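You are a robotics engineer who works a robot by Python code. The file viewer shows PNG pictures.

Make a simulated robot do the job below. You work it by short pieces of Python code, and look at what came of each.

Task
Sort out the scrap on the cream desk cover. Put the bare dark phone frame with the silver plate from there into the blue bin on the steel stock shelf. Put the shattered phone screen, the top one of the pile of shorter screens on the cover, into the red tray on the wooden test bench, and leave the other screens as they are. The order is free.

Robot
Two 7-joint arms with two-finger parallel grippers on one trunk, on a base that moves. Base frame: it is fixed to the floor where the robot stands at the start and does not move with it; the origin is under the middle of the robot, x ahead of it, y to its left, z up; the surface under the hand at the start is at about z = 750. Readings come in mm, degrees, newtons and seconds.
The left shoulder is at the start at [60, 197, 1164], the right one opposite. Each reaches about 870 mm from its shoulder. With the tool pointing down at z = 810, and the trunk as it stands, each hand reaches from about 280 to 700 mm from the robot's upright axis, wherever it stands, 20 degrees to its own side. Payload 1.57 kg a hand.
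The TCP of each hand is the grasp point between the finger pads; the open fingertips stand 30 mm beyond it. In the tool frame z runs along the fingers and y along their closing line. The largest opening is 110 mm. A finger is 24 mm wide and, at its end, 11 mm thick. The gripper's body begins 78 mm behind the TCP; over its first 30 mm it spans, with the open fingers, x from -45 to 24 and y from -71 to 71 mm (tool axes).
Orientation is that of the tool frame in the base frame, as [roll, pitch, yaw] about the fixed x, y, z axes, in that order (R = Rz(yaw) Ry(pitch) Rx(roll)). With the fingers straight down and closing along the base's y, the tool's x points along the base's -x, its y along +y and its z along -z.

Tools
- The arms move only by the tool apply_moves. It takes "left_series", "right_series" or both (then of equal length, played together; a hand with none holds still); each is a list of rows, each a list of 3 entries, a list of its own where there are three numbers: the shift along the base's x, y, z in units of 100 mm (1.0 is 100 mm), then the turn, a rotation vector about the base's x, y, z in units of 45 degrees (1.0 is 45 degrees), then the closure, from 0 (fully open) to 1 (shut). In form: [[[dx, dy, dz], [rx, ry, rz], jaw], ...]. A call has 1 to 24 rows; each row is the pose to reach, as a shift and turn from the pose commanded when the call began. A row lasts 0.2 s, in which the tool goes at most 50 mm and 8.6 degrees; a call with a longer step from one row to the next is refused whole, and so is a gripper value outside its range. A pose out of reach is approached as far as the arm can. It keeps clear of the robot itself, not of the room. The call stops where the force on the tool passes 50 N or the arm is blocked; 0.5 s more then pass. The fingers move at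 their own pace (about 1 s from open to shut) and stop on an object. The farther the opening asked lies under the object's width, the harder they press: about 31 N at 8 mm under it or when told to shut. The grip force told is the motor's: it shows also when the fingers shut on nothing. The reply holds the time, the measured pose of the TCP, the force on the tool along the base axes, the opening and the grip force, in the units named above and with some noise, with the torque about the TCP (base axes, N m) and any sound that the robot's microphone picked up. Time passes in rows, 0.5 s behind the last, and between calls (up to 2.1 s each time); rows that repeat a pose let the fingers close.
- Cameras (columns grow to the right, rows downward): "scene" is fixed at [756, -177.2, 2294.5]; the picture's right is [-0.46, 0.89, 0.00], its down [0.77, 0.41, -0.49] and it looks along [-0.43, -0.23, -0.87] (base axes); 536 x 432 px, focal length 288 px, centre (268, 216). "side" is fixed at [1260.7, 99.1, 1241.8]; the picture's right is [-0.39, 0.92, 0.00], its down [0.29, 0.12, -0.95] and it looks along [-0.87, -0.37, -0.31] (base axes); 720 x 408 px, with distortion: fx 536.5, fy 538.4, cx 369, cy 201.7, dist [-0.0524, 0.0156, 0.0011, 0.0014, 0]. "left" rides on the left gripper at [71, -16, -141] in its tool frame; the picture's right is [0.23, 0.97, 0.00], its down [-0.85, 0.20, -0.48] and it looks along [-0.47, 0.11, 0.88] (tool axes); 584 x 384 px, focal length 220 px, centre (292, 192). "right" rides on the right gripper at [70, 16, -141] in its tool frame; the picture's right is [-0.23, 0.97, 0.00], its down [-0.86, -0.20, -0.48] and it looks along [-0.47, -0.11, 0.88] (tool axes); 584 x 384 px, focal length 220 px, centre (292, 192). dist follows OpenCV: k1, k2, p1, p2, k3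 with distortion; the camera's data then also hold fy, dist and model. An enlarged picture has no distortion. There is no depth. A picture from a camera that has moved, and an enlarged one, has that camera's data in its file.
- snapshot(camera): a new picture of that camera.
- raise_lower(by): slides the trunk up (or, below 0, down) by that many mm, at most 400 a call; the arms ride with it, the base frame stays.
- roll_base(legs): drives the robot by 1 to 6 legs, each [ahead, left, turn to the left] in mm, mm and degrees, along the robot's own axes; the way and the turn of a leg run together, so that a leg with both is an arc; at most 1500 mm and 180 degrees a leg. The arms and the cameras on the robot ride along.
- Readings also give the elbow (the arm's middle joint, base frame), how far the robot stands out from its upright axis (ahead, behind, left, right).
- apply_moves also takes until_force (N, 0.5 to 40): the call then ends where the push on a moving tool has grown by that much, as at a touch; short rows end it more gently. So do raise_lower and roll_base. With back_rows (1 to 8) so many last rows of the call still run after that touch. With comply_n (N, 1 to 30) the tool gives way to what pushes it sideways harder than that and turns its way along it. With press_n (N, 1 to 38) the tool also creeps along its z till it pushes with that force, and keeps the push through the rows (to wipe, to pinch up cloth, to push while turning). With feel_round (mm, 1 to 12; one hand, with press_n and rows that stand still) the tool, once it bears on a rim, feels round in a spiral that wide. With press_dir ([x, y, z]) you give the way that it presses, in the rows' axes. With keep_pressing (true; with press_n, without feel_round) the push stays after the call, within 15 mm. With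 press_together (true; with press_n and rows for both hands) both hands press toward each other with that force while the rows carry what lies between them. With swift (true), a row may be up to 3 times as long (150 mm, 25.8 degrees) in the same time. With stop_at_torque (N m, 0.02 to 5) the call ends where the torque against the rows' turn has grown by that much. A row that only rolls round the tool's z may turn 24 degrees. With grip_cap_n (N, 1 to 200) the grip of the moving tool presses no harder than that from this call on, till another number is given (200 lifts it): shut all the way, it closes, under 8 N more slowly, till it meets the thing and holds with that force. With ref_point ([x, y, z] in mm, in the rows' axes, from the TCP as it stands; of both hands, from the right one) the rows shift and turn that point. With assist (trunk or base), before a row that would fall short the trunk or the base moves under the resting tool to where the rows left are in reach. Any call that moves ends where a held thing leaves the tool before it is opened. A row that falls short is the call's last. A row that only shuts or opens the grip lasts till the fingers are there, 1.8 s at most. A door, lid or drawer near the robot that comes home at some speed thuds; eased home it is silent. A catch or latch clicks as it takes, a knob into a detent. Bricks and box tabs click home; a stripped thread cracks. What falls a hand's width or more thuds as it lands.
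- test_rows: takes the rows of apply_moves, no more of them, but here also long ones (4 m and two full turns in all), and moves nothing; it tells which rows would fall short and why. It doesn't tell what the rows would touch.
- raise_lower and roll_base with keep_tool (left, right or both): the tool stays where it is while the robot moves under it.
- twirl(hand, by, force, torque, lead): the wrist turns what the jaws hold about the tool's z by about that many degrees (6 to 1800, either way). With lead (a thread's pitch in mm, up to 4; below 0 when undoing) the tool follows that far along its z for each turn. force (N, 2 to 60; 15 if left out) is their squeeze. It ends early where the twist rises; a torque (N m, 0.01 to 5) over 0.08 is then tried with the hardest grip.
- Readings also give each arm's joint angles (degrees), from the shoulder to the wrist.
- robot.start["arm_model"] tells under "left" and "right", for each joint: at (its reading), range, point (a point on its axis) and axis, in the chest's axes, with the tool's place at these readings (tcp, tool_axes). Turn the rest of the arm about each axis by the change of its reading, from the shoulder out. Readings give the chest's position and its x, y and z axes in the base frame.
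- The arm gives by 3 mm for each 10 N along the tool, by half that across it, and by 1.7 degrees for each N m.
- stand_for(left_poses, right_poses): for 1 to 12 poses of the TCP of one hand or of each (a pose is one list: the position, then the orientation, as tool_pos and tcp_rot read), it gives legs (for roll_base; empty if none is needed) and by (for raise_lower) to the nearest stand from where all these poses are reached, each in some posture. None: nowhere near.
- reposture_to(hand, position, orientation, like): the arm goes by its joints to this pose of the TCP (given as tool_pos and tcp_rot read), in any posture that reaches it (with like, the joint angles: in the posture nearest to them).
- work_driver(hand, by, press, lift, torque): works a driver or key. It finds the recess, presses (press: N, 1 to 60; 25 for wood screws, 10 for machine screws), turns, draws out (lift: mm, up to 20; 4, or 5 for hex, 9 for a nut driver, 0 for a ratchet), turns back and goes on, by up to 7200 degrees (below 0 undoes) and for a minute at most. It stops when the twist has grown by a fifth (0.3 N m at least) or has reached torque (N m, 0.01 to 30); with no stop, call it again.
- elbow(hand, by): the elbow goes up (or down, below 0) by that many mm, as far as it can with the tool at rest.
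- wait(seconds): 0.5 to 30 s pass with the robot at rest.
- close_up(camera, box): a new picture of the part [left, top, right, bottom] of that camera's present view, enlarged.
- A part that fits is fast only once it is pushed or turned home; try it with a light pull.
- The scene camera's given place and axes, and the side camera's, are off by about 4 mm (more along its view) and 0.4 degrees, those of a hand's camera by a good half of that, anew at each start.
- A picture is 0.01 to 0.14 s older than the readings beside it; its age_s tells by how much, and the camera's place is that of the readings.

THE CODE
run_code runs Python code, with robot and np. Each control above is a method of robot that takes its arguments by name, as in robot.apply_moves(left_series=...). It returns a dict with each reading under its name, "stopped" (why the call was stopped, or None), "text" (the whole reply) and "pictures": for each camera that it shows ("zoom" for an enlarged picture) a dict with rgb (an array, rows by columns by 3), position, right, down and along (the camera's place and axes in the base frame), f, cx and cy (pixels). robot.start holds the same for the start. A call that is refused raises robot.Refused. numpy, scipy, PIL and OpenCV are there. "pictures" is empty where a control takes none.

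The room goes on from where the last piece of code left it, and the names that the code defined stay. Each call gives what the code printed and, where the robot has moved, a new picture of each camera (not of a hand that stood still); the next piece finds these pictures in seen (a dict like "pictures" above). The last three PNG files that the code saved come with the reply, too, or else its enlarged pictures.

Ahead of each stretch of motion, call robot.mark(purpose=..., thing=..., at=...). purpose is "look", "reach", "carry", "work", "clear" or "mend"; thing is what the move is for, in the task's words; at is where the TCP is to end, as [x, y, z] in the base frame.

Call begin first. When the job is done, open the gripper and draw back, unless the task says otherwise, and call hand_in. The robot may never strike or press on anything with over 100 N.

Request:
begin()

```text
The code runs in /workdir/runs/start0.
time_s: 0.0
left_tool_pos: [448.3, -49.9, 1078.3]
left_tcp_rot: [179.9, -0.1, 180.0]
left_ft_force: [1.0, -0.9, 0.0]
left_wrist_torque: [0.01, 0.01, 0.01]
left_finger_gap: 109.9
left_grip_force: 0.2
left_joint angles: [-28.6, 25.4, 5.2, 91.3, -2.5, 63.4, 34.4]
left_elbow: [201.0, 116.0, 1431.1]
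right_tool_pos: [360.2, -428.1, 1166.7]
right_tcp_rot: [179.9, 0.1, -180.0]
right_ft_force: [-0.8, 0.4, -0.4]
right_wrist_torque: [0.0, 0.01, -0.04]
right_finger_gap: 110.0
right_grip_force: 0.0
right_joint angles: [27.3, 6.4, -11.1, 100.7, 1.3, 73.0, -38.7]
right_elbow: [119.0, -234.3, 1469.4]
trunk travel left (down, up): [-659.0, 331.0]
robot x, y, heading: [-0.5, 4.6, -0.2]
stands out: [500.0, 324.0, 300.0, 499.0]
chest position: [2.0, -1.9, 1163.2]
chest axes: [[1.0, 0.0, -0.0018], [0.0, 1.0, 0.0015], [0.0018, -0.0015, 1.0]]
at 0 s; pictures: scene, right, left, side
```

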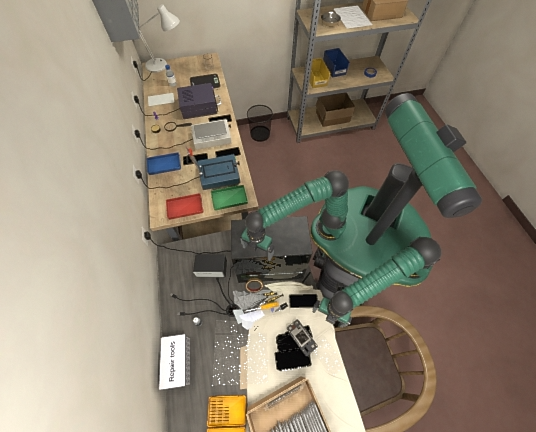

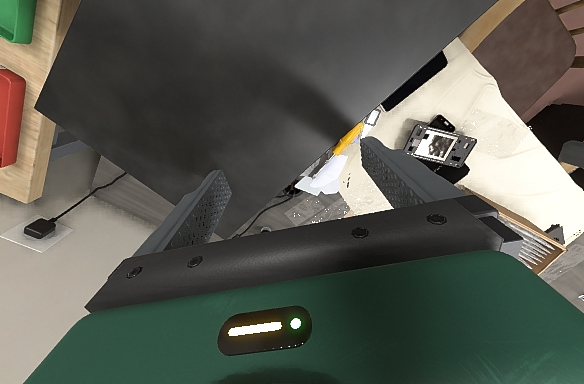

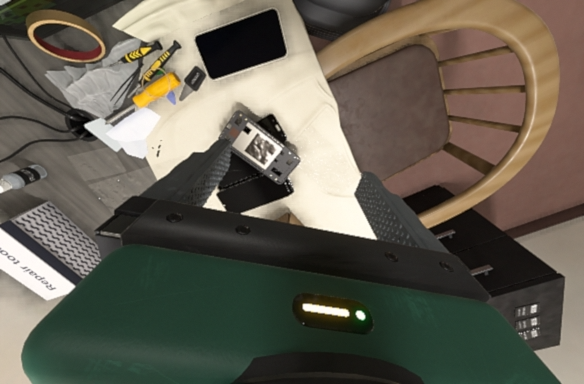

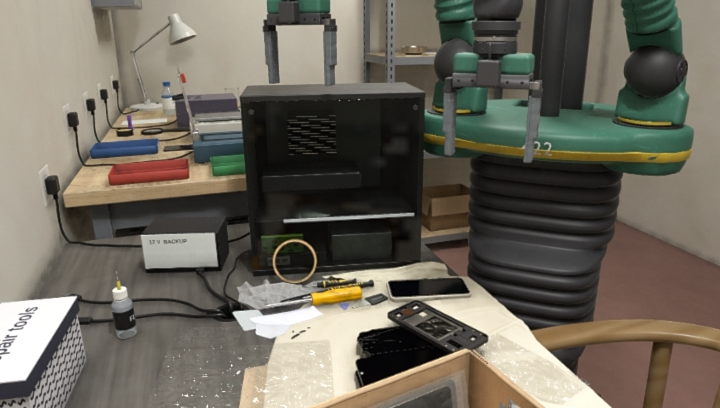

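```python
from PIL import Image
print(robot.start.keys())
print(robot.start['arm_model'])
def cu(cam, box, name):
    r = robot.close_up(camera=cam, box=box)
    p = r['pictures']['zoom']
    Image.fromarray(p['rgb']).save(name)
    print({k:(v if k!='rgb' else v.shape) for k,v in p.items()})
    return p
z1=cu('scene',[255,280,345,380],'a.png')
z2=cu('side',[330,260,530,400],'b.png')
z3=cu('left',[180,90,330,230],'c.png')
```

```text
dict_keys(['stopped', 'text', 'time_s', 'left_tool_pos', 'left_tcp_rot', 'left_ft_force', 'left_wrist_torque', 'left_finger_gap', 'left_grip_force', 'left_joint angles', 'left_elbow', 'right_tool_pos', 'right_tcp_rot', 'right_ft_force', 'right_wrist_torque', 'right_finger_gap', 'right_grip_force', 'right_joint angles', 'right_elbow', 'trunk travel left (down, up)', 'robot x, y, heading', 'stands out', 'chest position', 'chest axes', 'pictures', 'arm_model'])
{'left': {'at': [-28.62, 25.37, 5.19, 91.27, -2.48, 63.43, 34.42], 'range': [[-129.0, 129.0], [-18.0, 155.0], [-147.0, 147.0], [2.0, 147.0], [-164.0, 164.0], [-115.0, 115.0], [-172.0, 172.0]], 'point': [[58.1, 198.8, -99.2], [58.0, 199.0, 0.8], [92.9, 180.0, 85.1], [200.8, 117.5, 266.7], [287.9, 59.7, 254.4], [443.3, -46.8, 160.9], [443.5, -46.9, 90.9]], 'axis': [[-0.0018, 0.0015, 1.0], [0.479, 0.8778, -0.0005], [-0.3746, 0.2039, -0.9045], [0.5488, 0.835, -0.039], [-0.7389, 0.5064, 0.4445], [0.5652, 0.825, -0.0003], [-0.0024, 0.002, 1.0]], 'slides': [False, False, False, False, False, False, False], 'tcp': [443.9, -47.3, -82.1], 'tool_axes': [[-1.0, -0.0001, -0.0024], [-0.0001, 1.0, -0.002], [0.0024, -0.002, -1.0]]}, 'right': {'at': [27.34, 6.39, -11.08, 100.68, 1.33, 72.98, -38.75], 'range': [[-129.0, 129.0], [-18.0, 155.0], [-147.0, 147.0], [2.0, 147.0], [-164.0, 164.0], [-115.0, 115.0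], [-172.0, 172.0]], 'point': [[58.1, -195.6, -98.6], [58.0, -195.4, 1.4], [67.0, -200.0, 94.0], [115.8, -232.8, 306.3], [198.2, -297.9, 311.7], [355.3, -423.9, 250.8], [355.5, -424.0, 180.8]], 'axis': [[0.0018, -0.0015, -1.0], [0.4593, 0.8883, -0.0005], [0.0972, -0.0496, 0.994], [0.6204, 0.784, -0.0215], [0.7467, -0.5989, -0.2894], [0.6259, 0.7799, 0.0008], [0.0032, -0.0015, -1.0]], 'slides': [False, False, False, False, False, False, False], 'tcp': [356.1, -424.3, 7.8], 'tool_axes': [[-1.0, 0.0, -0.0032], [0.0, 1.0, -0.0015], [0.0032, -0.0015, -1.0]]}}
{'position': array([ 756. , -177.2, 2294.5]), 'right': array([-0.4643,  0.8857,  0.    ]), 'down': array([ 0.773 ,  0.4053, -0.4881]), 'along': array([-0.4323, -0.2266, -0.8728]), 'f': 1243.9, 'cx': 129.8, 'cy': -276.5, 'age_s': 0.056, 'rgb': (432, 536, 3)}
{'position': array([1260.7,   99.1, 1241.8]), 'right': array([-0.3921,  0.9199,  0.    ]), 'down': array([ 0.2856,  0.1217, -0.9506]), 'along': array([-0.8745, -0.3728, -0.3104]), 'f': 1562.1, 'cx': 180.8, 'cy': -169.2, 'age_s': 0.044, 'rgb': (411, 720, 3)}
{'position': array([ 376.9,  -66.7, 1219.2]), 'right': array([-0.2279,  0.9737,  0.0018]), 'down': array([0.8558, 0.1994, 0.4774]), 'along': array([ 0.4646,  0.1104, -0.8786]), 'f': 604.2, 'cx': 393.5, 'cy': 279.8, 'age_s': 0.044, 'rgb': (384, 584, 3)}
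at 0 s; pictures: a.png, b.png, c.png
```

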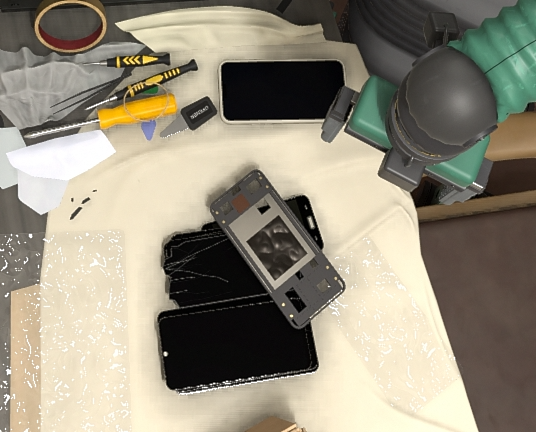

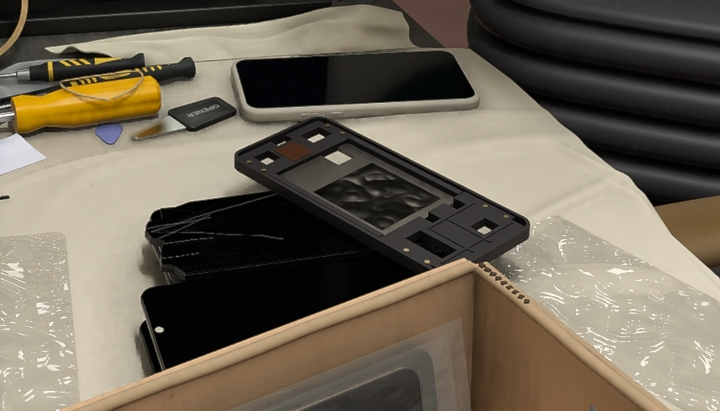

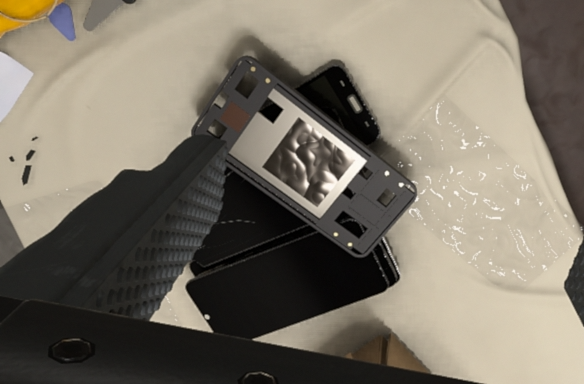

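```python
z4=cu('scene',[270,312,324,374],'a.png')
z5=cu('side',[345,295,445,385],'b.png')
z6=cu('right',[390,100,490,195],'c.png')
```

```text
{'position': array([ 756. , -177.2, 2294.5]), 'right': array([-0.4643,  0.8857,  0.    ]), 'down': array([ 0.773 ,  0.4053, -0.4881]), 'along': array([-0.4323, -0.2266, -0.8728]), 'f': 2006.3, 'cx': 65.9, 'cy': -668.9, 'age_s': 0.056, 'rgb': (432, 536, 3)}
{'position': array([1260.7,   99.1, 1241.8]), 'right': array([-0.3921,  0.9199,  0.    ]), 'down': array([ 0.2856,  0.1217, -0.9506]), 'along': array([-0.8745, -0.3728, -0.3104]), 'f': 2437.5, 'cx': 241.5, 'cy': -422.8, 'age_s': 0.044, 'rgb': (411, 720, 3)}
{'position': array([ 290.6, -410.4, 1307.4]), 'right': array([0.2272, 0.9738, 0.0016]), 'down': array([ 0.8547, -0.2001,  0.479 ]), 'along': array([ 0.4668, -0.1075, -0.8778]), 'f': 890.4, 'cx': -306.2, 'cy': 371.9, 'age_s': 0.029, 'rgb': (384, 584, 3)}
at 0 s; pictures: a.png, b.png, c.png
```

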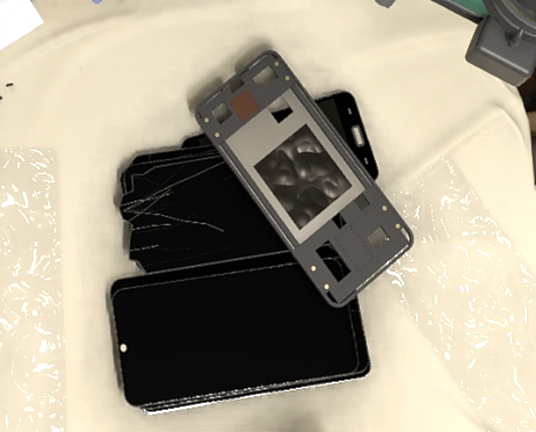

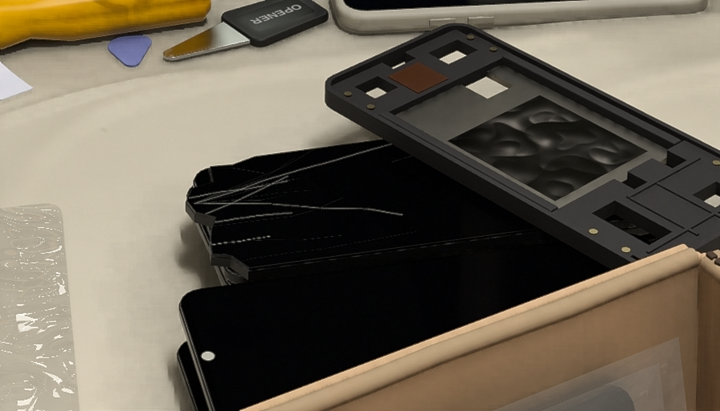

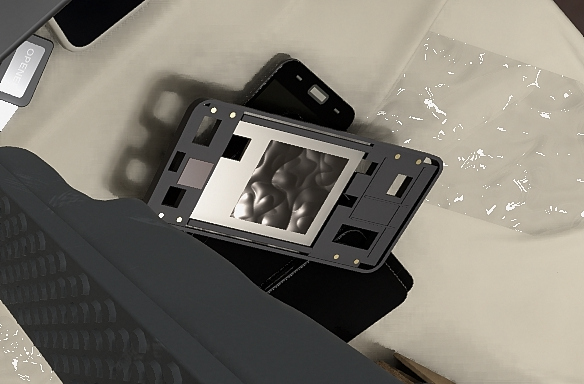

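```python
z7=cu('scene',[270,0,440,150],'d.png')
z8=cu('scene',[135,130,275,250],'e.png')
z9=cu('side',[50,80,270,230],'f.png')
```

```text
{'position': array([ 756. , -177.2, 2294.5]), 'right': array([-0.4643,  0.8857,  0.    ]), 'down': array([ 0.773 ,  0.4053, -0.4881]), 'along': array([-0.4323, -0.2266, -0.8728]), 'f': 829.3, 'cx': 17.4, 'cy': 622.1, 'age_s': 0.056, 'rgb': (432, 536, 3)}
{'position': array([ 756. , -177.2, 2294.5]), 'right': array([-0.4643,  0.8857,  0.    ]), 'down': array([ 0.773 ,  0.4053, -0.4881]), 'along': array([-0.4323, -0.2266, -0.8728]), 'f': 1036.6, 'cx': 494.8, 'cy': 309.6, 'age_s': 0.056, 'rgb': (432, 536, 3)}
{'position': array([1260.7,   99.1, 1241.8]), 'right': array([-0.3921,  0.9199,  0.    ]), 'down': array([ 0.2856,  0.1217, -0.9506]), 'along': array([-0.8745, -0.3728, -0.3104]), 'f': 1445.1, 'cx': 933.1, 'cy': 334.5, 'age_s': 0.044, 'rgb': (411, 720, 3)}
at 0 s; pictures: d.png, e.png, f.png
```

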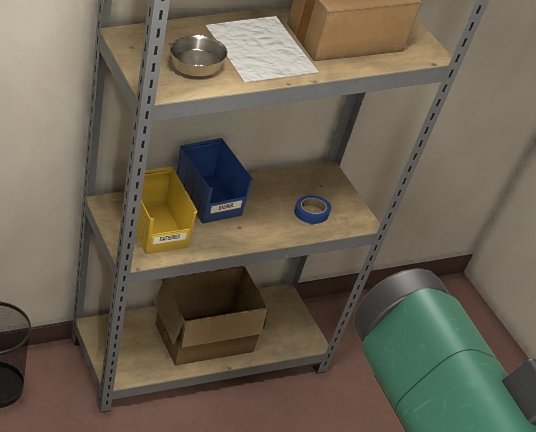

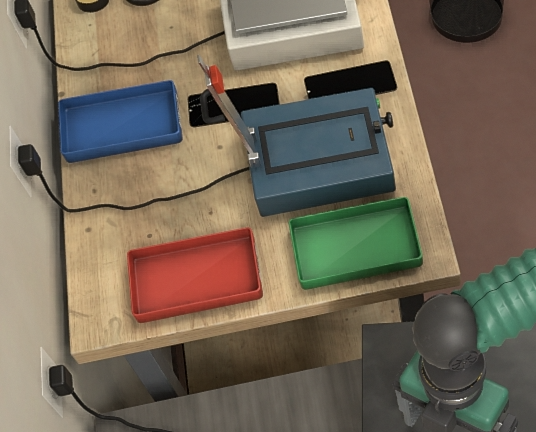

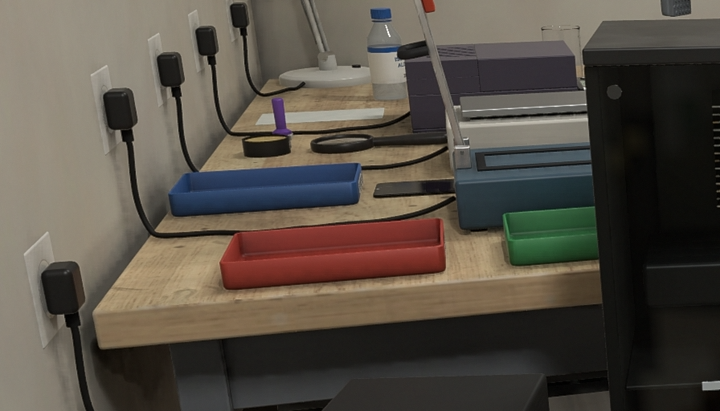

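```python
np.set_printoptions(precision=1, suppress=True, linewidth=160)
import cv2
def ray(p,u,v):
    if 'dist' in p and p['dist'] is not None:
        K=np.array([[p['f'],0,p['cx']],[0,p.get('fy',p['f']),p['cy']],[0,0,1.]])
        x,y=cv2.undistortPoints(np.array([[[u,v]]],float),K,np.array(p['dist'],float))[0,0]
    else:
        x=(u-p['cx'])/p['f']; y=(v-p['cy'])/p['f']
    d=np.array(p['along'])+x*np.array(p['right'])+y*np.array(p['down'])
    return np.array(p['position'],float), d/np.linalg.norm(d)
def onz(p,u,v,z):
    o,d=ray(p,u,v); return o+d*(z-o[2])/d[2]
def tri(*obs):
    A=np.zeros((3,3)); b=np.zeros(3); rs=[]
    for p,u,v in obs:
        o,d=ray(p,u,v); M=np.eye(3)-np.outer(d,d); A+=M; b+=M@o; rs.append((o,M))
    X=np.linalg.solve(A,b)
    return X, np.array([np.linalg.norm(M@(X-o)) for o,M in rs])
def proj(p,X):
    X=np.array(X,float)-np.array(p['position'])
    z=X@np.array(p['along']); return np.array([p['cx']+p['f']*(X@np.array(p['right']))/z, p['cy']+p['f']*(X@np.array(p['down']))/z])
S=robot.start['pictures']
print({k:v for k,v in S['side'].items() if k!='rgb'})
# gold dots on the frame
print('dot a', tri((z4,278,64),(z5,471,36),(z6,213,110),(z3,253,69)))
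print('dot b', tri((z4,288,77),(z5,493,49),(z6,233,115),(z3,268,81)))
print('dot c', tri((z4,207,120),(z5,347,93),(z6,161,215)))
print('dot d', tri((z4,217,134),(z5,371,106),(z6,179,219)))
print('dot e', tri((z4,313,268),(z5,593,231),(z6,336,257),(z3,335,234)))
print('dot f', tri((z4,326,287),(z5,626,249),(z6,357,262),(z3,350,245)))
print('dot g', tri((z4,386,208),(z6,398,157),(z3,387,173)))
print('hole', tri((z4,123,348),(z5,208,356),(z3,206,317)))
print('home', tri((z4,358,136),(z6,318,93),(z3,354,104)))
print('crack', tri((z4,223,231),(z5,402,214),(z3,256,224)))
print('red tray', tri((z8,137,315),(z9,222,263)), tri((z8,262,291),(z9,444,247)), tri((z8,127,249),(z9,236,233)), tri((z8,253,229),(z9,441,219)))
print('bench corner', tri((z8,71,352),(z9,95,315)))
```

```text
{'position': array([1260.7,   99.1, 1241.8]), 'right': array([-0.4,  0.9,  0. ]), 'down': array([ 0.3,  0.1, -1. ]), 'along': array([-0.9, -0.4, -0.3]), 'f': 536.5, 'cx': 369.0, 'cy': 201.7, 'fy': 538.4, 'dist': array([-0.1,  0. ,  0. ,  0. ,  0. ]), 'model': 'radial', 'age_s': 0.044}
dot a (array([ 468.2, -147.3,  788.1]), array([8.6, 3.2, 1.7, 4.1]))
dot b (array([ 473.5, -136.7,  788.2]), array([9.1, 2.8, 2.2, 4.5]))
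dot c (array([ 526. , -177.2,  789.3]), array([7.4, 4.4, 3.2]))
dot d (array([ 531. , -166.5,  789.2]), array([7.8, 4.8, 3.2]))
dot e (array([577.4, -70.1, 788.7]), array([9.3, 3.2, 2.3, 4.3]))
dot f (array([583.9, -57.3, 789. ]), array([9.6, 3.1, 2.3, 4.7]))
dot g (array([519.9, -42.8, 790.1]), array([7.6, 2.6, 5.4]))
hole (array([ 680.9, -163.8,  781. ]), array([8.3, 4.4, 4.5]))
home (array([481.3, -76.5, 764. ]), array([8.2, 3.5, 4.9]))
crack (array([ 584.8, -134.2,  781.7]), array([9.3, 3.9, 6. ]))
red tray (array([  322.5, -1027.5,   886.3]), array([3.5, 3.5])) (array([ 195.8, -878.1,  886.6]), array([5.3, 5.3])) (array([  230.3, -1114.8,   885.5]), array([5.8, 5.8])) (array([ 106.3, -957.5,  887.2]), array([3.7, 3.7]))
bench corner (array([  411. , -1096.6,   852.5]), array([6.3, 6.3]))
at 0 s; pictures: none, as the robot has not moved
```

```python
# high-res mosaic of the scene camera
def mosaic(cam, W,H, n):
    tiles=[]
    for i in range(n):
        for j in range(n):
            r=robot.close_up(camera=cam, box=[W*j/n,H*i/n,W*(j+1)/n,H*(i+1)/n])
            tiles.append(r['pictures']['zoom'])
    return tiles
T=mosaic('scene',536,432,4)
print([(t['f'],t['cx'],t['cy']) for t in T[:6]])
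big=np.vstack([np.hstack([T[i*4+j]['rgb'] for j in range(4)]) for i in range(4)])
SC=dict(T[0]); SC['rgb']=big
Image.fromarray(big).save('scene_big.png')
def ortho(p,z,xr,yr,res,name=None,grid=200):
    xs=np.arange(xr[1],xr[0],-res); ys=np.arange(yr[1],yr[0],-res)
    X,Y=np.meshgrid(xs,ys,indexing='ij')
    P=np.stack([X,Y,np.full_like(X,z)],-1)-np.array(p['position'])
    d=P@np.array(p['along'])
    u=p['cx']+p['f']*(P@np.array(p['right']))/d; v=p['cy']+p['f']*(P@np.array(p['down']))/d
    u[d<=0]=-1
    im=cv2.remap(np.ascontiguousarray(p['rgb']),u.astype(np.float32),v.astype(np.float32),cv2.INTER_LINEAR)
    if grid:
        for x in np.arange(np.ceil(xr[0]/grid)*grid,xr[1],grid):
            r=int((xr[1]-x)/res); cv2.line(im,(0,r),(im.shape[1],r),(0,255,255),1); cv2.putText(im,'x%d'%x,(2,r-2),0,0.4,(255,255,0),1)
        for y in np.arange(np.ceil(yr[0]/grid)*grid,yr[1],grid):
            c=int((yr[1]-y)/res); cv2.line(im,(c,0),(c,im.shape[0]),(0,255,255),1); cv2.putText(im,'%d'%y,(c+2,12),0,0.4,(255,255,0),1)
    if name: Image.fromarray(im).save(name)
    return im
ortho(SC,0.,(-2400,1200),(-2000,1800),3.5,'floor.png',400);
```

```text
[(1151.8, 1072.0, 864.0), (1151.8, 536.0, 864.0), (1151.8, 0.0, 864.0), (1151.8, -536.0, 864.0), (1151.8, 1072.0, 432.0), (1151.8, 536.0, 432.0)]
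at 0 s; pictures: floor.png
```

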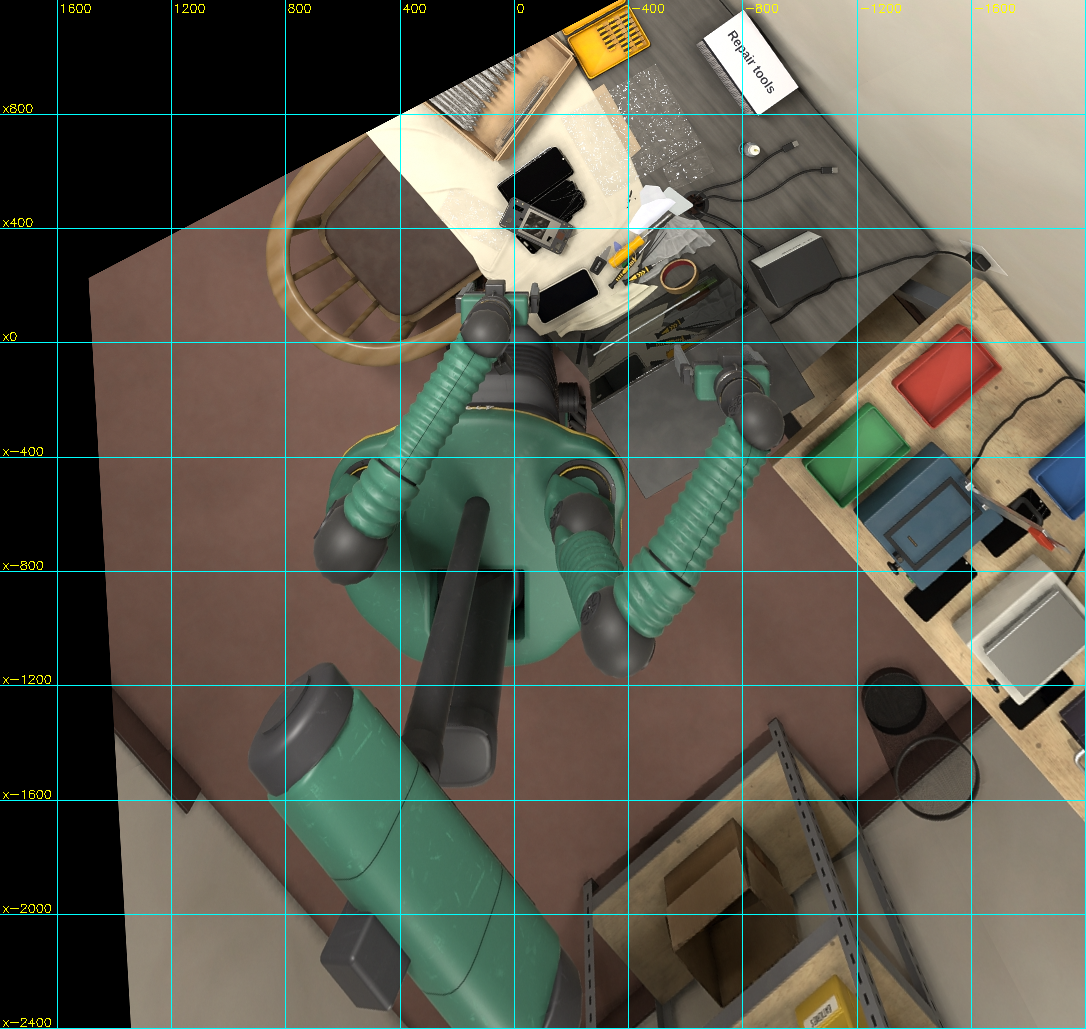

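View /workdir/runs/start0/scene_big.png

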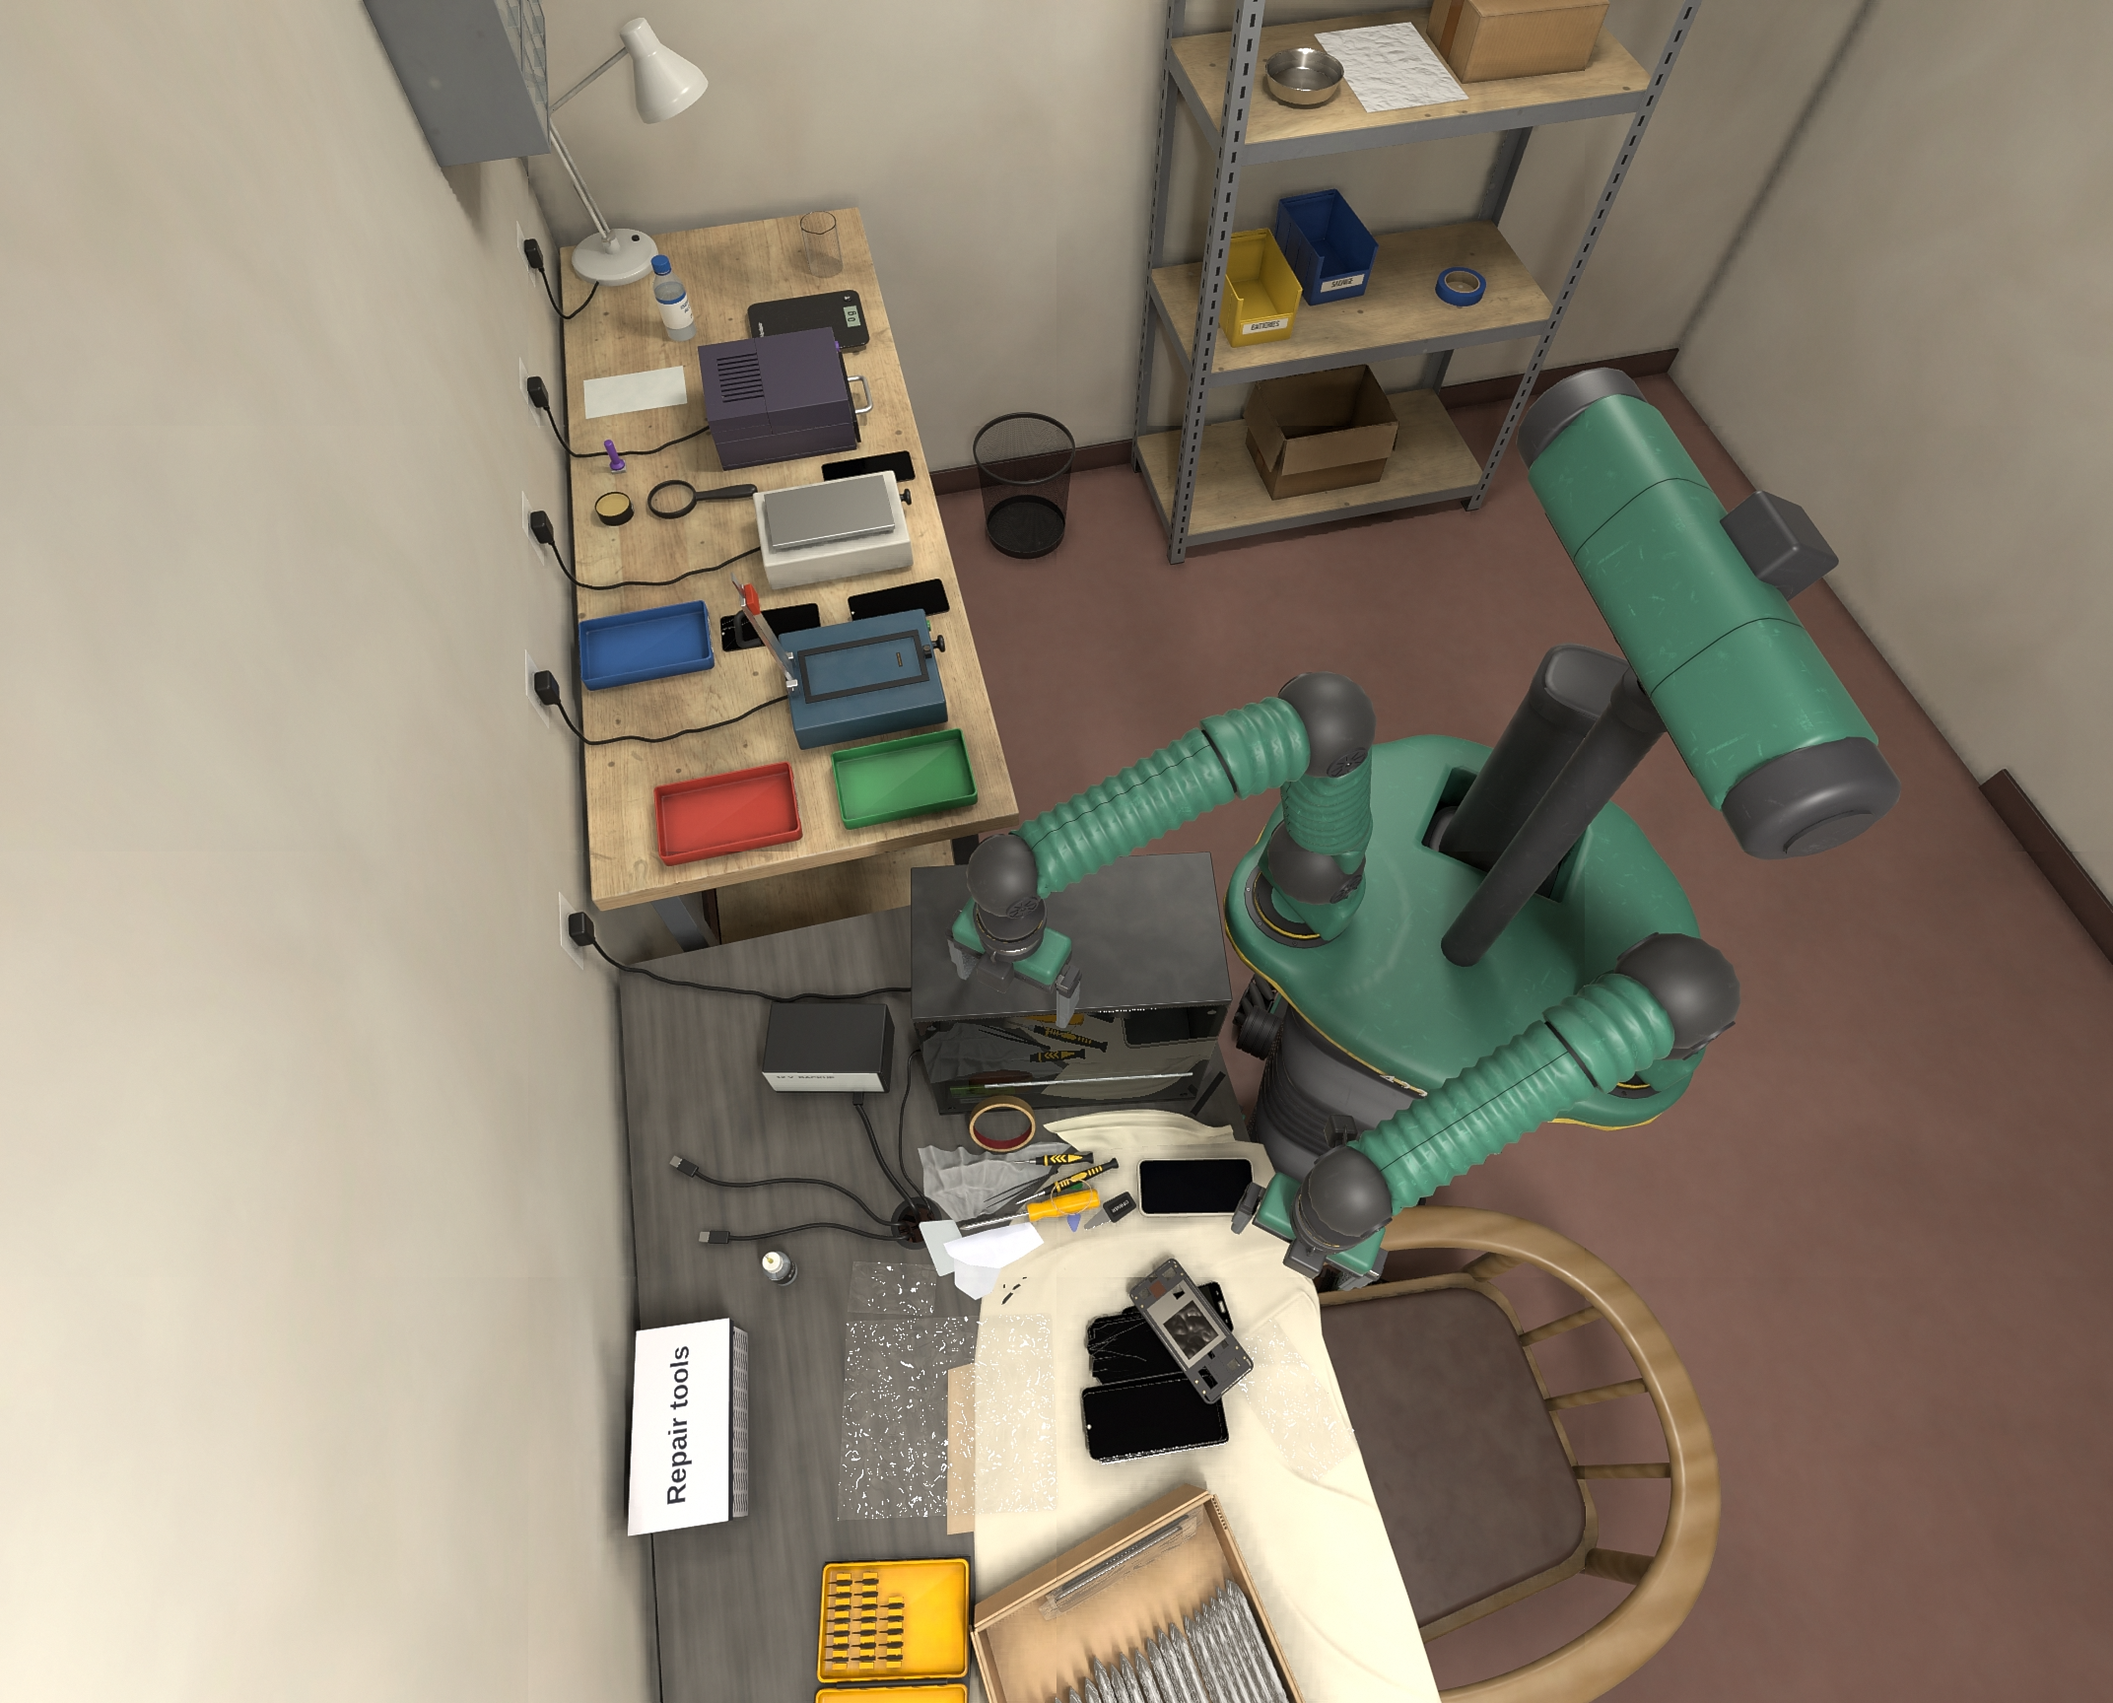

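```python
def cu(cam, box, name=None, gamma=1.0):
    r = robot.close_up(camera=cam, box=box)
    p = r['pictures']['zoom']
    if name:
        im=p['rgb']
        if gamma!=1: im=(255*(im/255.)**gamma).astype(np.uint8)
        Image.fromarray(im).save(name)
    return p
def avg(cam,box,n=6):
    ps=[cu(cam,box) for _ in range(n)]
    p=dict(ps[0]); p['rgb']=np.mean([q['rgb'].astype(float) for q in ps],0)
    return p
def show(p,name,gamma=0.5,s=2):
    im=(255*np.clip(p['rgb']/255.,0,1)**gamma).astype(np.uint8)
    im=cv2.resize(im,None,fx=s,fy=s,interpolation=cv2.INTER_CUBIC)
    Image.fromarray(im).save(name)
z4=avg('scene',[270,312,324,374]); show(z4,'a.png',0.45)
z5=avg('side',[345,295,445,385]); show(z5,'b.png',0.45)
z10=avg('left',[205,105,305,215]); show(z10,'c.png',0.45)
```

```text
at 0 s; pictures: a.png, b.png, c.png
```

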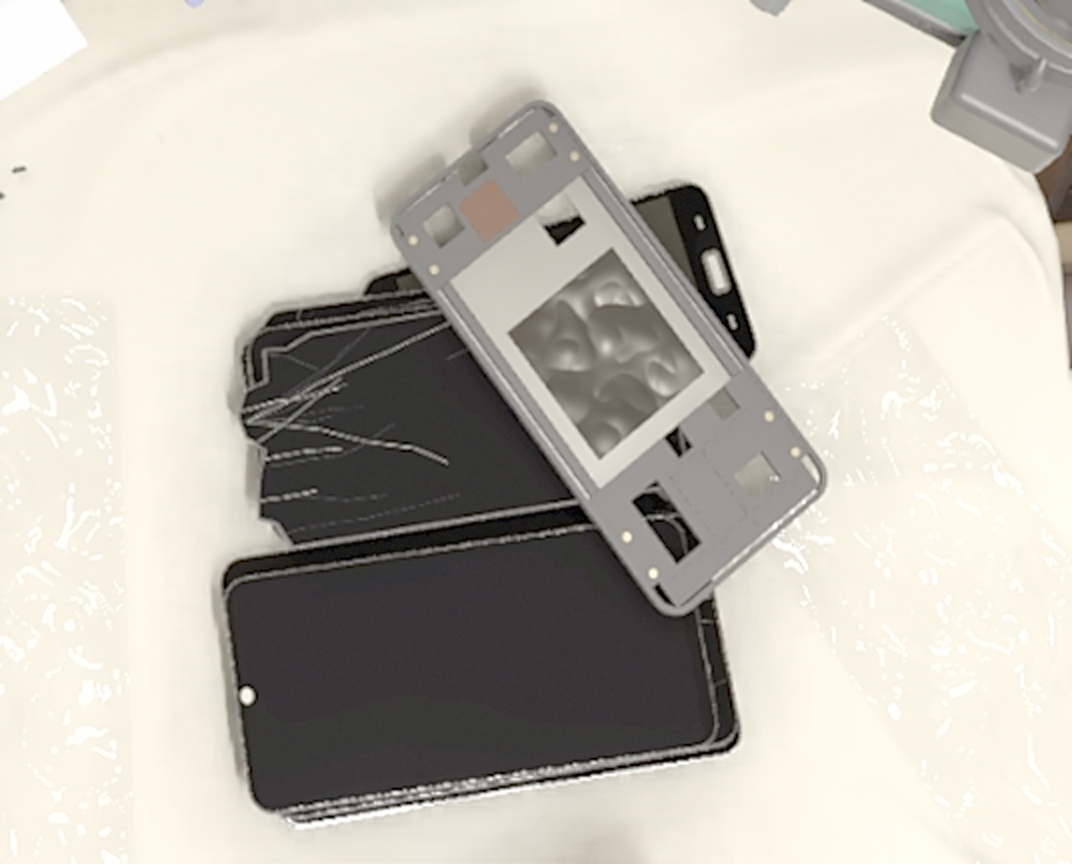

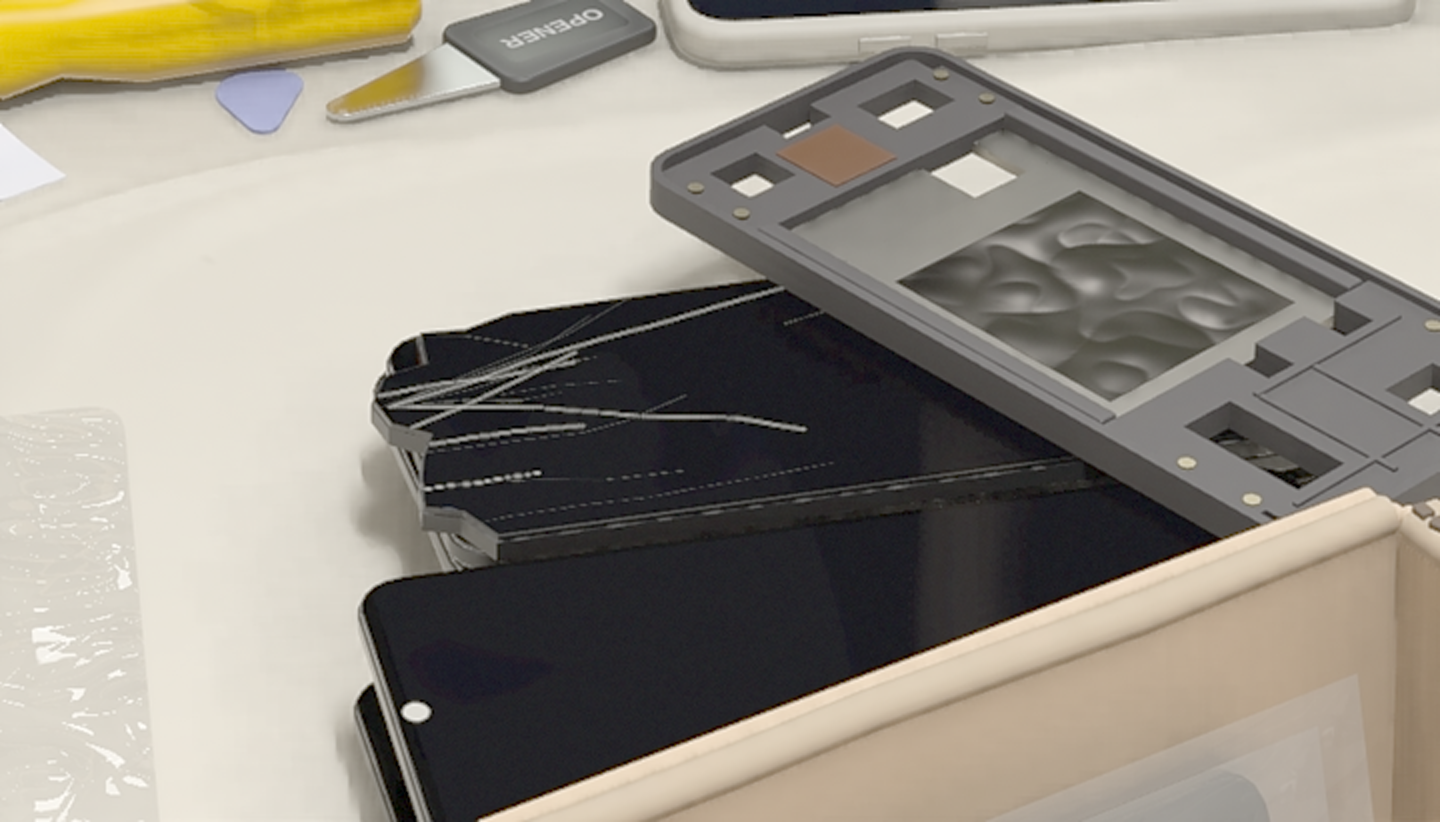

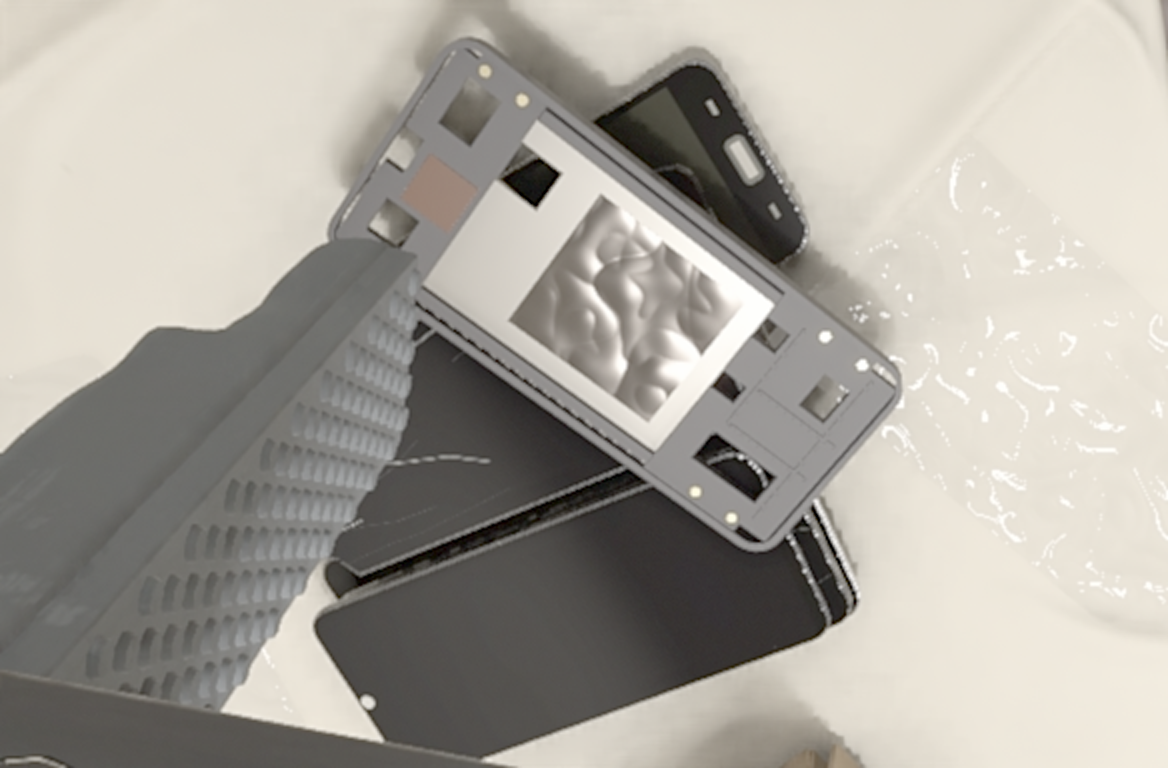

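```python
def onvert(p,u,v,xy):
    o,d=ray(p,u,v); t=((np.array(xy[:2])-o[:2])@d[:2])/(d[:2]@d[:2]); return o+t*d
FL=onz(SC,1190,572,0); FR=onz(SC,1497,517,0); BL=onz(SC,1150,478,0)
print(FL,FR,BL, np.linalg.norm(FL-FR), np.linalg.norm(FL-BL), np.degrees(np.arctan2(*(FR-FL)[[1,0]])))
print('FR post', onvert(SC,1580,322,FR), onvert(SC,1678,90,FR), onvert(SC,1670,112,FR))
print('FL post', onvert(SC,1212,380,FL), onvert(SC,1243,150,FL), onvert(SC,1240,172,FL))
zb=avg('scene',[300,40,385,100],3); show(zb,'a.png',0.8)
zs=avg('side',[340,0,500,260],3); show(zs,'b.png',0.8)
# PC case top corners
print('case', tri((SC,925,1033),(S['side'],241,97)), tri((SC,1249,1014),(S['side'],425,93)),tri((SC,925,880),(S['side'],246,86)), tri((SC,1228,866),(S['side'],406,83)))
print('bench', [onz(SC,*q,852) for q in [(600,913),(1033,825),(870,210),(570,250)]])
```

```text
[-1314.2  -908.1     0. ] [-1888.6  -246.4     0. ] [-1582.4 -1155.7     0. ] 876.2562185834618 365.0045821792235 130.96209368203242
FR post [-1888.6  -247.7   595.1] [-1888.5  -250.1  1089.9] [-1888.6  -247.6  1050.5]
FL post [-1312.6  -912.7   596.8] [-1314.1  -908.5  1090.5] [-1313.9  -908.9  1050.6]
case (array([ 429.5, -521.6, 1118.2]), array([5.5, 5.5])) (array([ 248.1, -219.7, 1118.5]), array([5.2, 5.2])) (array([ 270.1, -620.9, 1119.1]), array([3.1, 3.1])) (array([  89.9, -314.6, 1119.7]), array([5.4, 5.4]))
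bench [array([  418.4, -1101.1,   852. ]), array([  10.1, -632.6,  852. ]), array([-1156.6, -1659.4,   852. ]), array([ -755.7, -2128.5,   852. ])]
at 0 s; pictures: a.png, b.png
```

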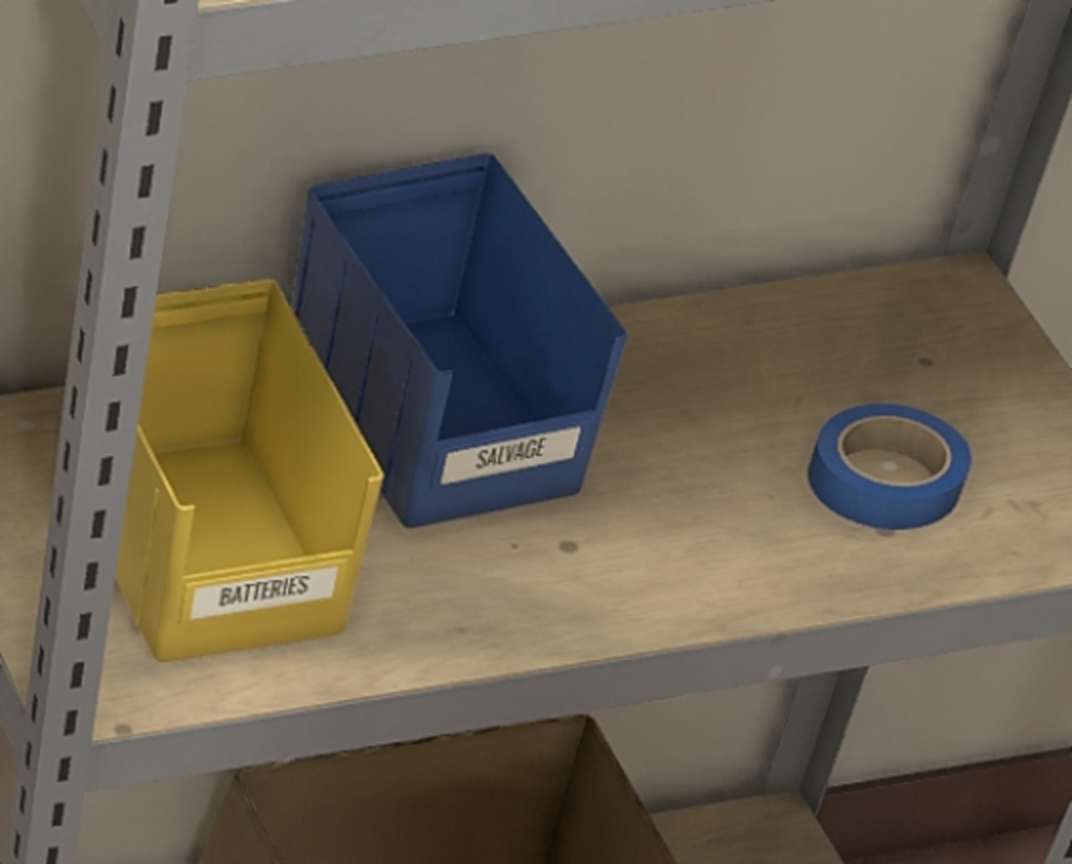

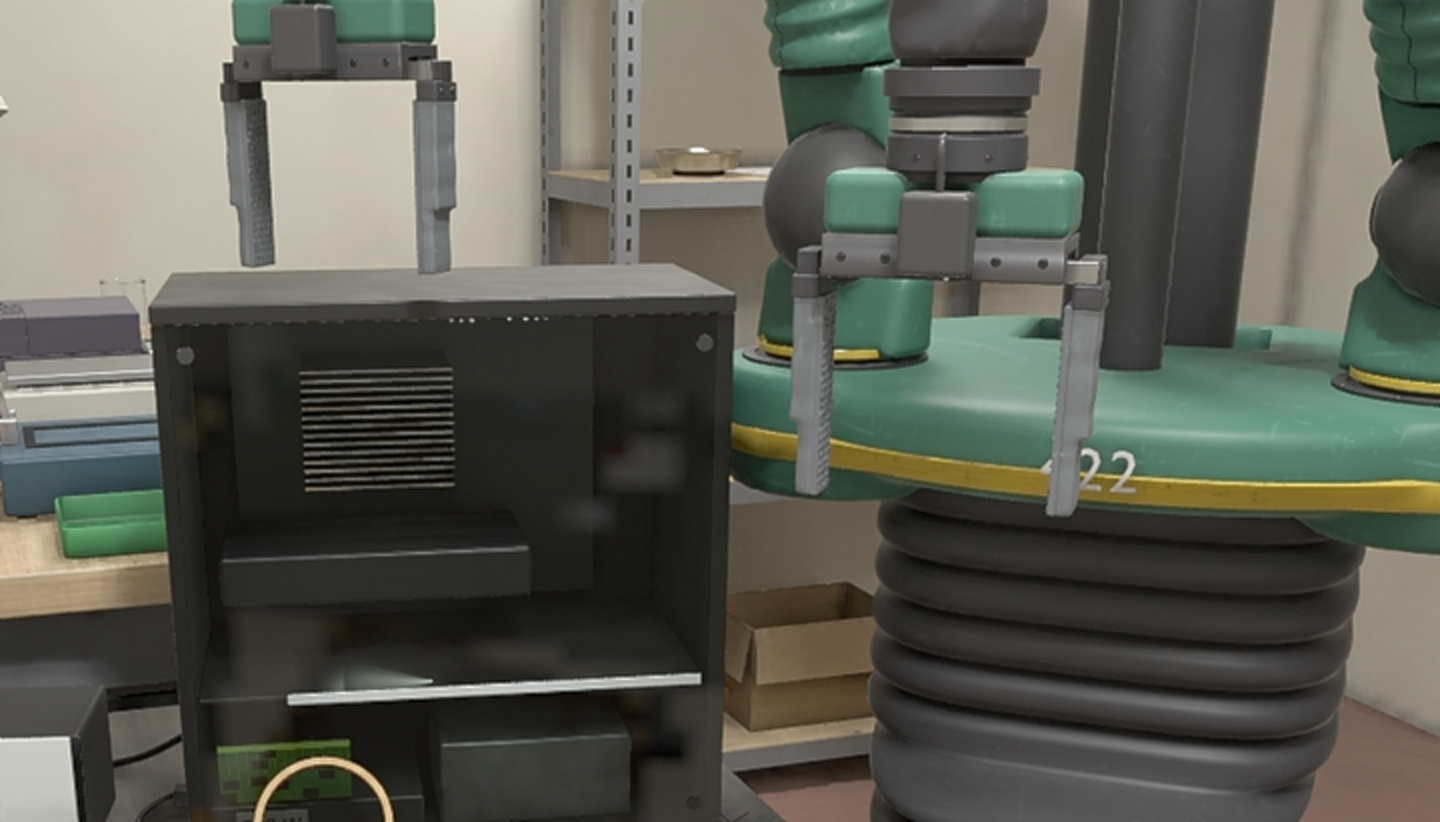

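```python
b1=onz(zb,408/2,526/2,597); b2=onz(zb,580/2,492/2,597)
print(b1,b2,np.linalg.norm(b1-b2))
t1=onvert(zb,440/2,372/2,b1); t2=onvert(zb,626/2,333/2,b2); print(t1,t2, onvert(zb,428/2,441/2,b1))
zt=(t1[2]+t2[2])/2
t3=onz(zb,310/2,188/2,zt); t4=onz(zb,491/2,153/2,zt); print(t3,t4,np.linalg.norm(t3-t1),np.linalg.norm(t4-t2))
# room axes
th=np.radians(41.0)
eu=np.array([np.cos(th),np.sin(th),0]); ev=np.array([-np.sin(th),np.cos(th),0])
def room(p): return np.array([p[:2]@eu[:2],p[:2]@ev[:2]]+list(p[2:]))
for n,p in dict(FL=FL,FR=FR,BL=BL,b1=b1,b2=b2,t3=t3,t4=t4,bench1=np.array([10.,-632]),bench2=np.array([-1156.,-1659]),tray=np.array([213.,-994]),case1=np.array([248.,-220]),case2=np.array([90.,-315]),case3=np.array([270.,-621]),bin=onz(SC,1040,535,0),wall=onz(SC,1690,380,0),wall2=onz(SC,2010,800,0)).items(): print(n,room(p))
from scipy.optimize import least_squares
from scipy.spatial.transform import Rotation as Rot
```

```text
[-1660.2  -772.4   597. ] [-1756.   -674.4   597. ] 137.00459575164984
[-1660.   -773.1   716.3] [-1756.6  -671.1   720.6] [-1660.5  -771.2   664.3]
[-1817.5  -936.1   718.4] [-1920.1  -834.3   718.4] 226.60972617102453 230.96280877725673
FL [-1587.6   176.8     0. ]
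FR [-1587.   1053.1     0. ]
BL [-1952.5   165.9     0. ]
b1 [-1759.7   506.3   597. ]
b2 [-1767.7   643.    597. ]
t3 [-1985.8   485.9   718.4]
t4 [-1996.4   630.    718.4]
bench1 [-407.1 -483.5]
bench2 [-1960.8  -493.7]
tray [-491.4 -889.9]
case1 [  42.8 -328.7]
case2 [-138.7 -296.8]
case3 [-203.6 -645.8]
bin [-1810.6  -182.2     0. ]
wall [-1978.9  1842.      0. ]
wall2 [-452.6 1856.2    0. ]
at 0 s; pictures: none, as the robot has not moved
```

```python
z6=avg('right',[395,105,485,190],4); show(z6,'a.png',0.45)
z5b=avg('side',[385,290,495,357],4); show(z5b,'b.png',0.45)
def cen(p,u,v,r=5):
    im=p['rgb'].astype(float).mean(2)
    for _ in range(3):
        ui,vi=int(round(u)),int(round(v))
        w=im[vi-r:vi+r+1,ui-r:ui+r+1]; w=np.clip(w-(np.median(w)+w.max())/2,0,None)
        yy,xx=np.mgrid[vi-r:vi+r+1,ui-r:ui+r+1]
        u=(w*xx).sum()/w.sum(); v=(w*yy).sum()/w.sum()
    return u,v
print(robot.start['text'])
```

```text
time_s: 0.0
left_tool_pos: [448.3, -49.9, 1078.3]
left_tcp_rot: [179.9, -0.1, 180.0]
left_ft_force: [1.0, -0.9, 0.0]
left_wrist_torque: [0.01, 0.01, 0.01]
left_finger_gap: 109.9
left_grip_force: 0.2
left_joint angles: [-28.6, 25.4, 5.2, 91.3, -2.5, 63.4, 34.4]
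left_elbow: [201.0, 116.0, 1431.1]
right_tool_pos: [360.2, -428.1, 1166.7]
right_tcp_rot: [179.9, 0.1, -180.0]
right_ft_force: [-0.8, 0.4, -0.4]
right_wrist_torque: [0.0, 0.01, -0.04]
right_finger_gap: 110.0
right_grip_force: 0.0
right_joint angles: [27.3, 6.4, -11.1, 100.7, 1.3, 73.0, -38.7]
right_elbow: [119.0, -234.3, 1469.4]
trunk travel left (down, up): [-659.0, 331.0]
robot x, y, heading: [-0.5, 4.6, -0.2]
stands out: [500.0, 324.0, 300.0, 499.0]
chest position: [2.0, -1.9, 1163.2]
chest axes: [[1.0, 0.0, -0.0018], [0.0, 1.0, 0.0015], [0.0018, -0.0015, 1.0]]
at 0 s; pictures: a.png, b.png
```

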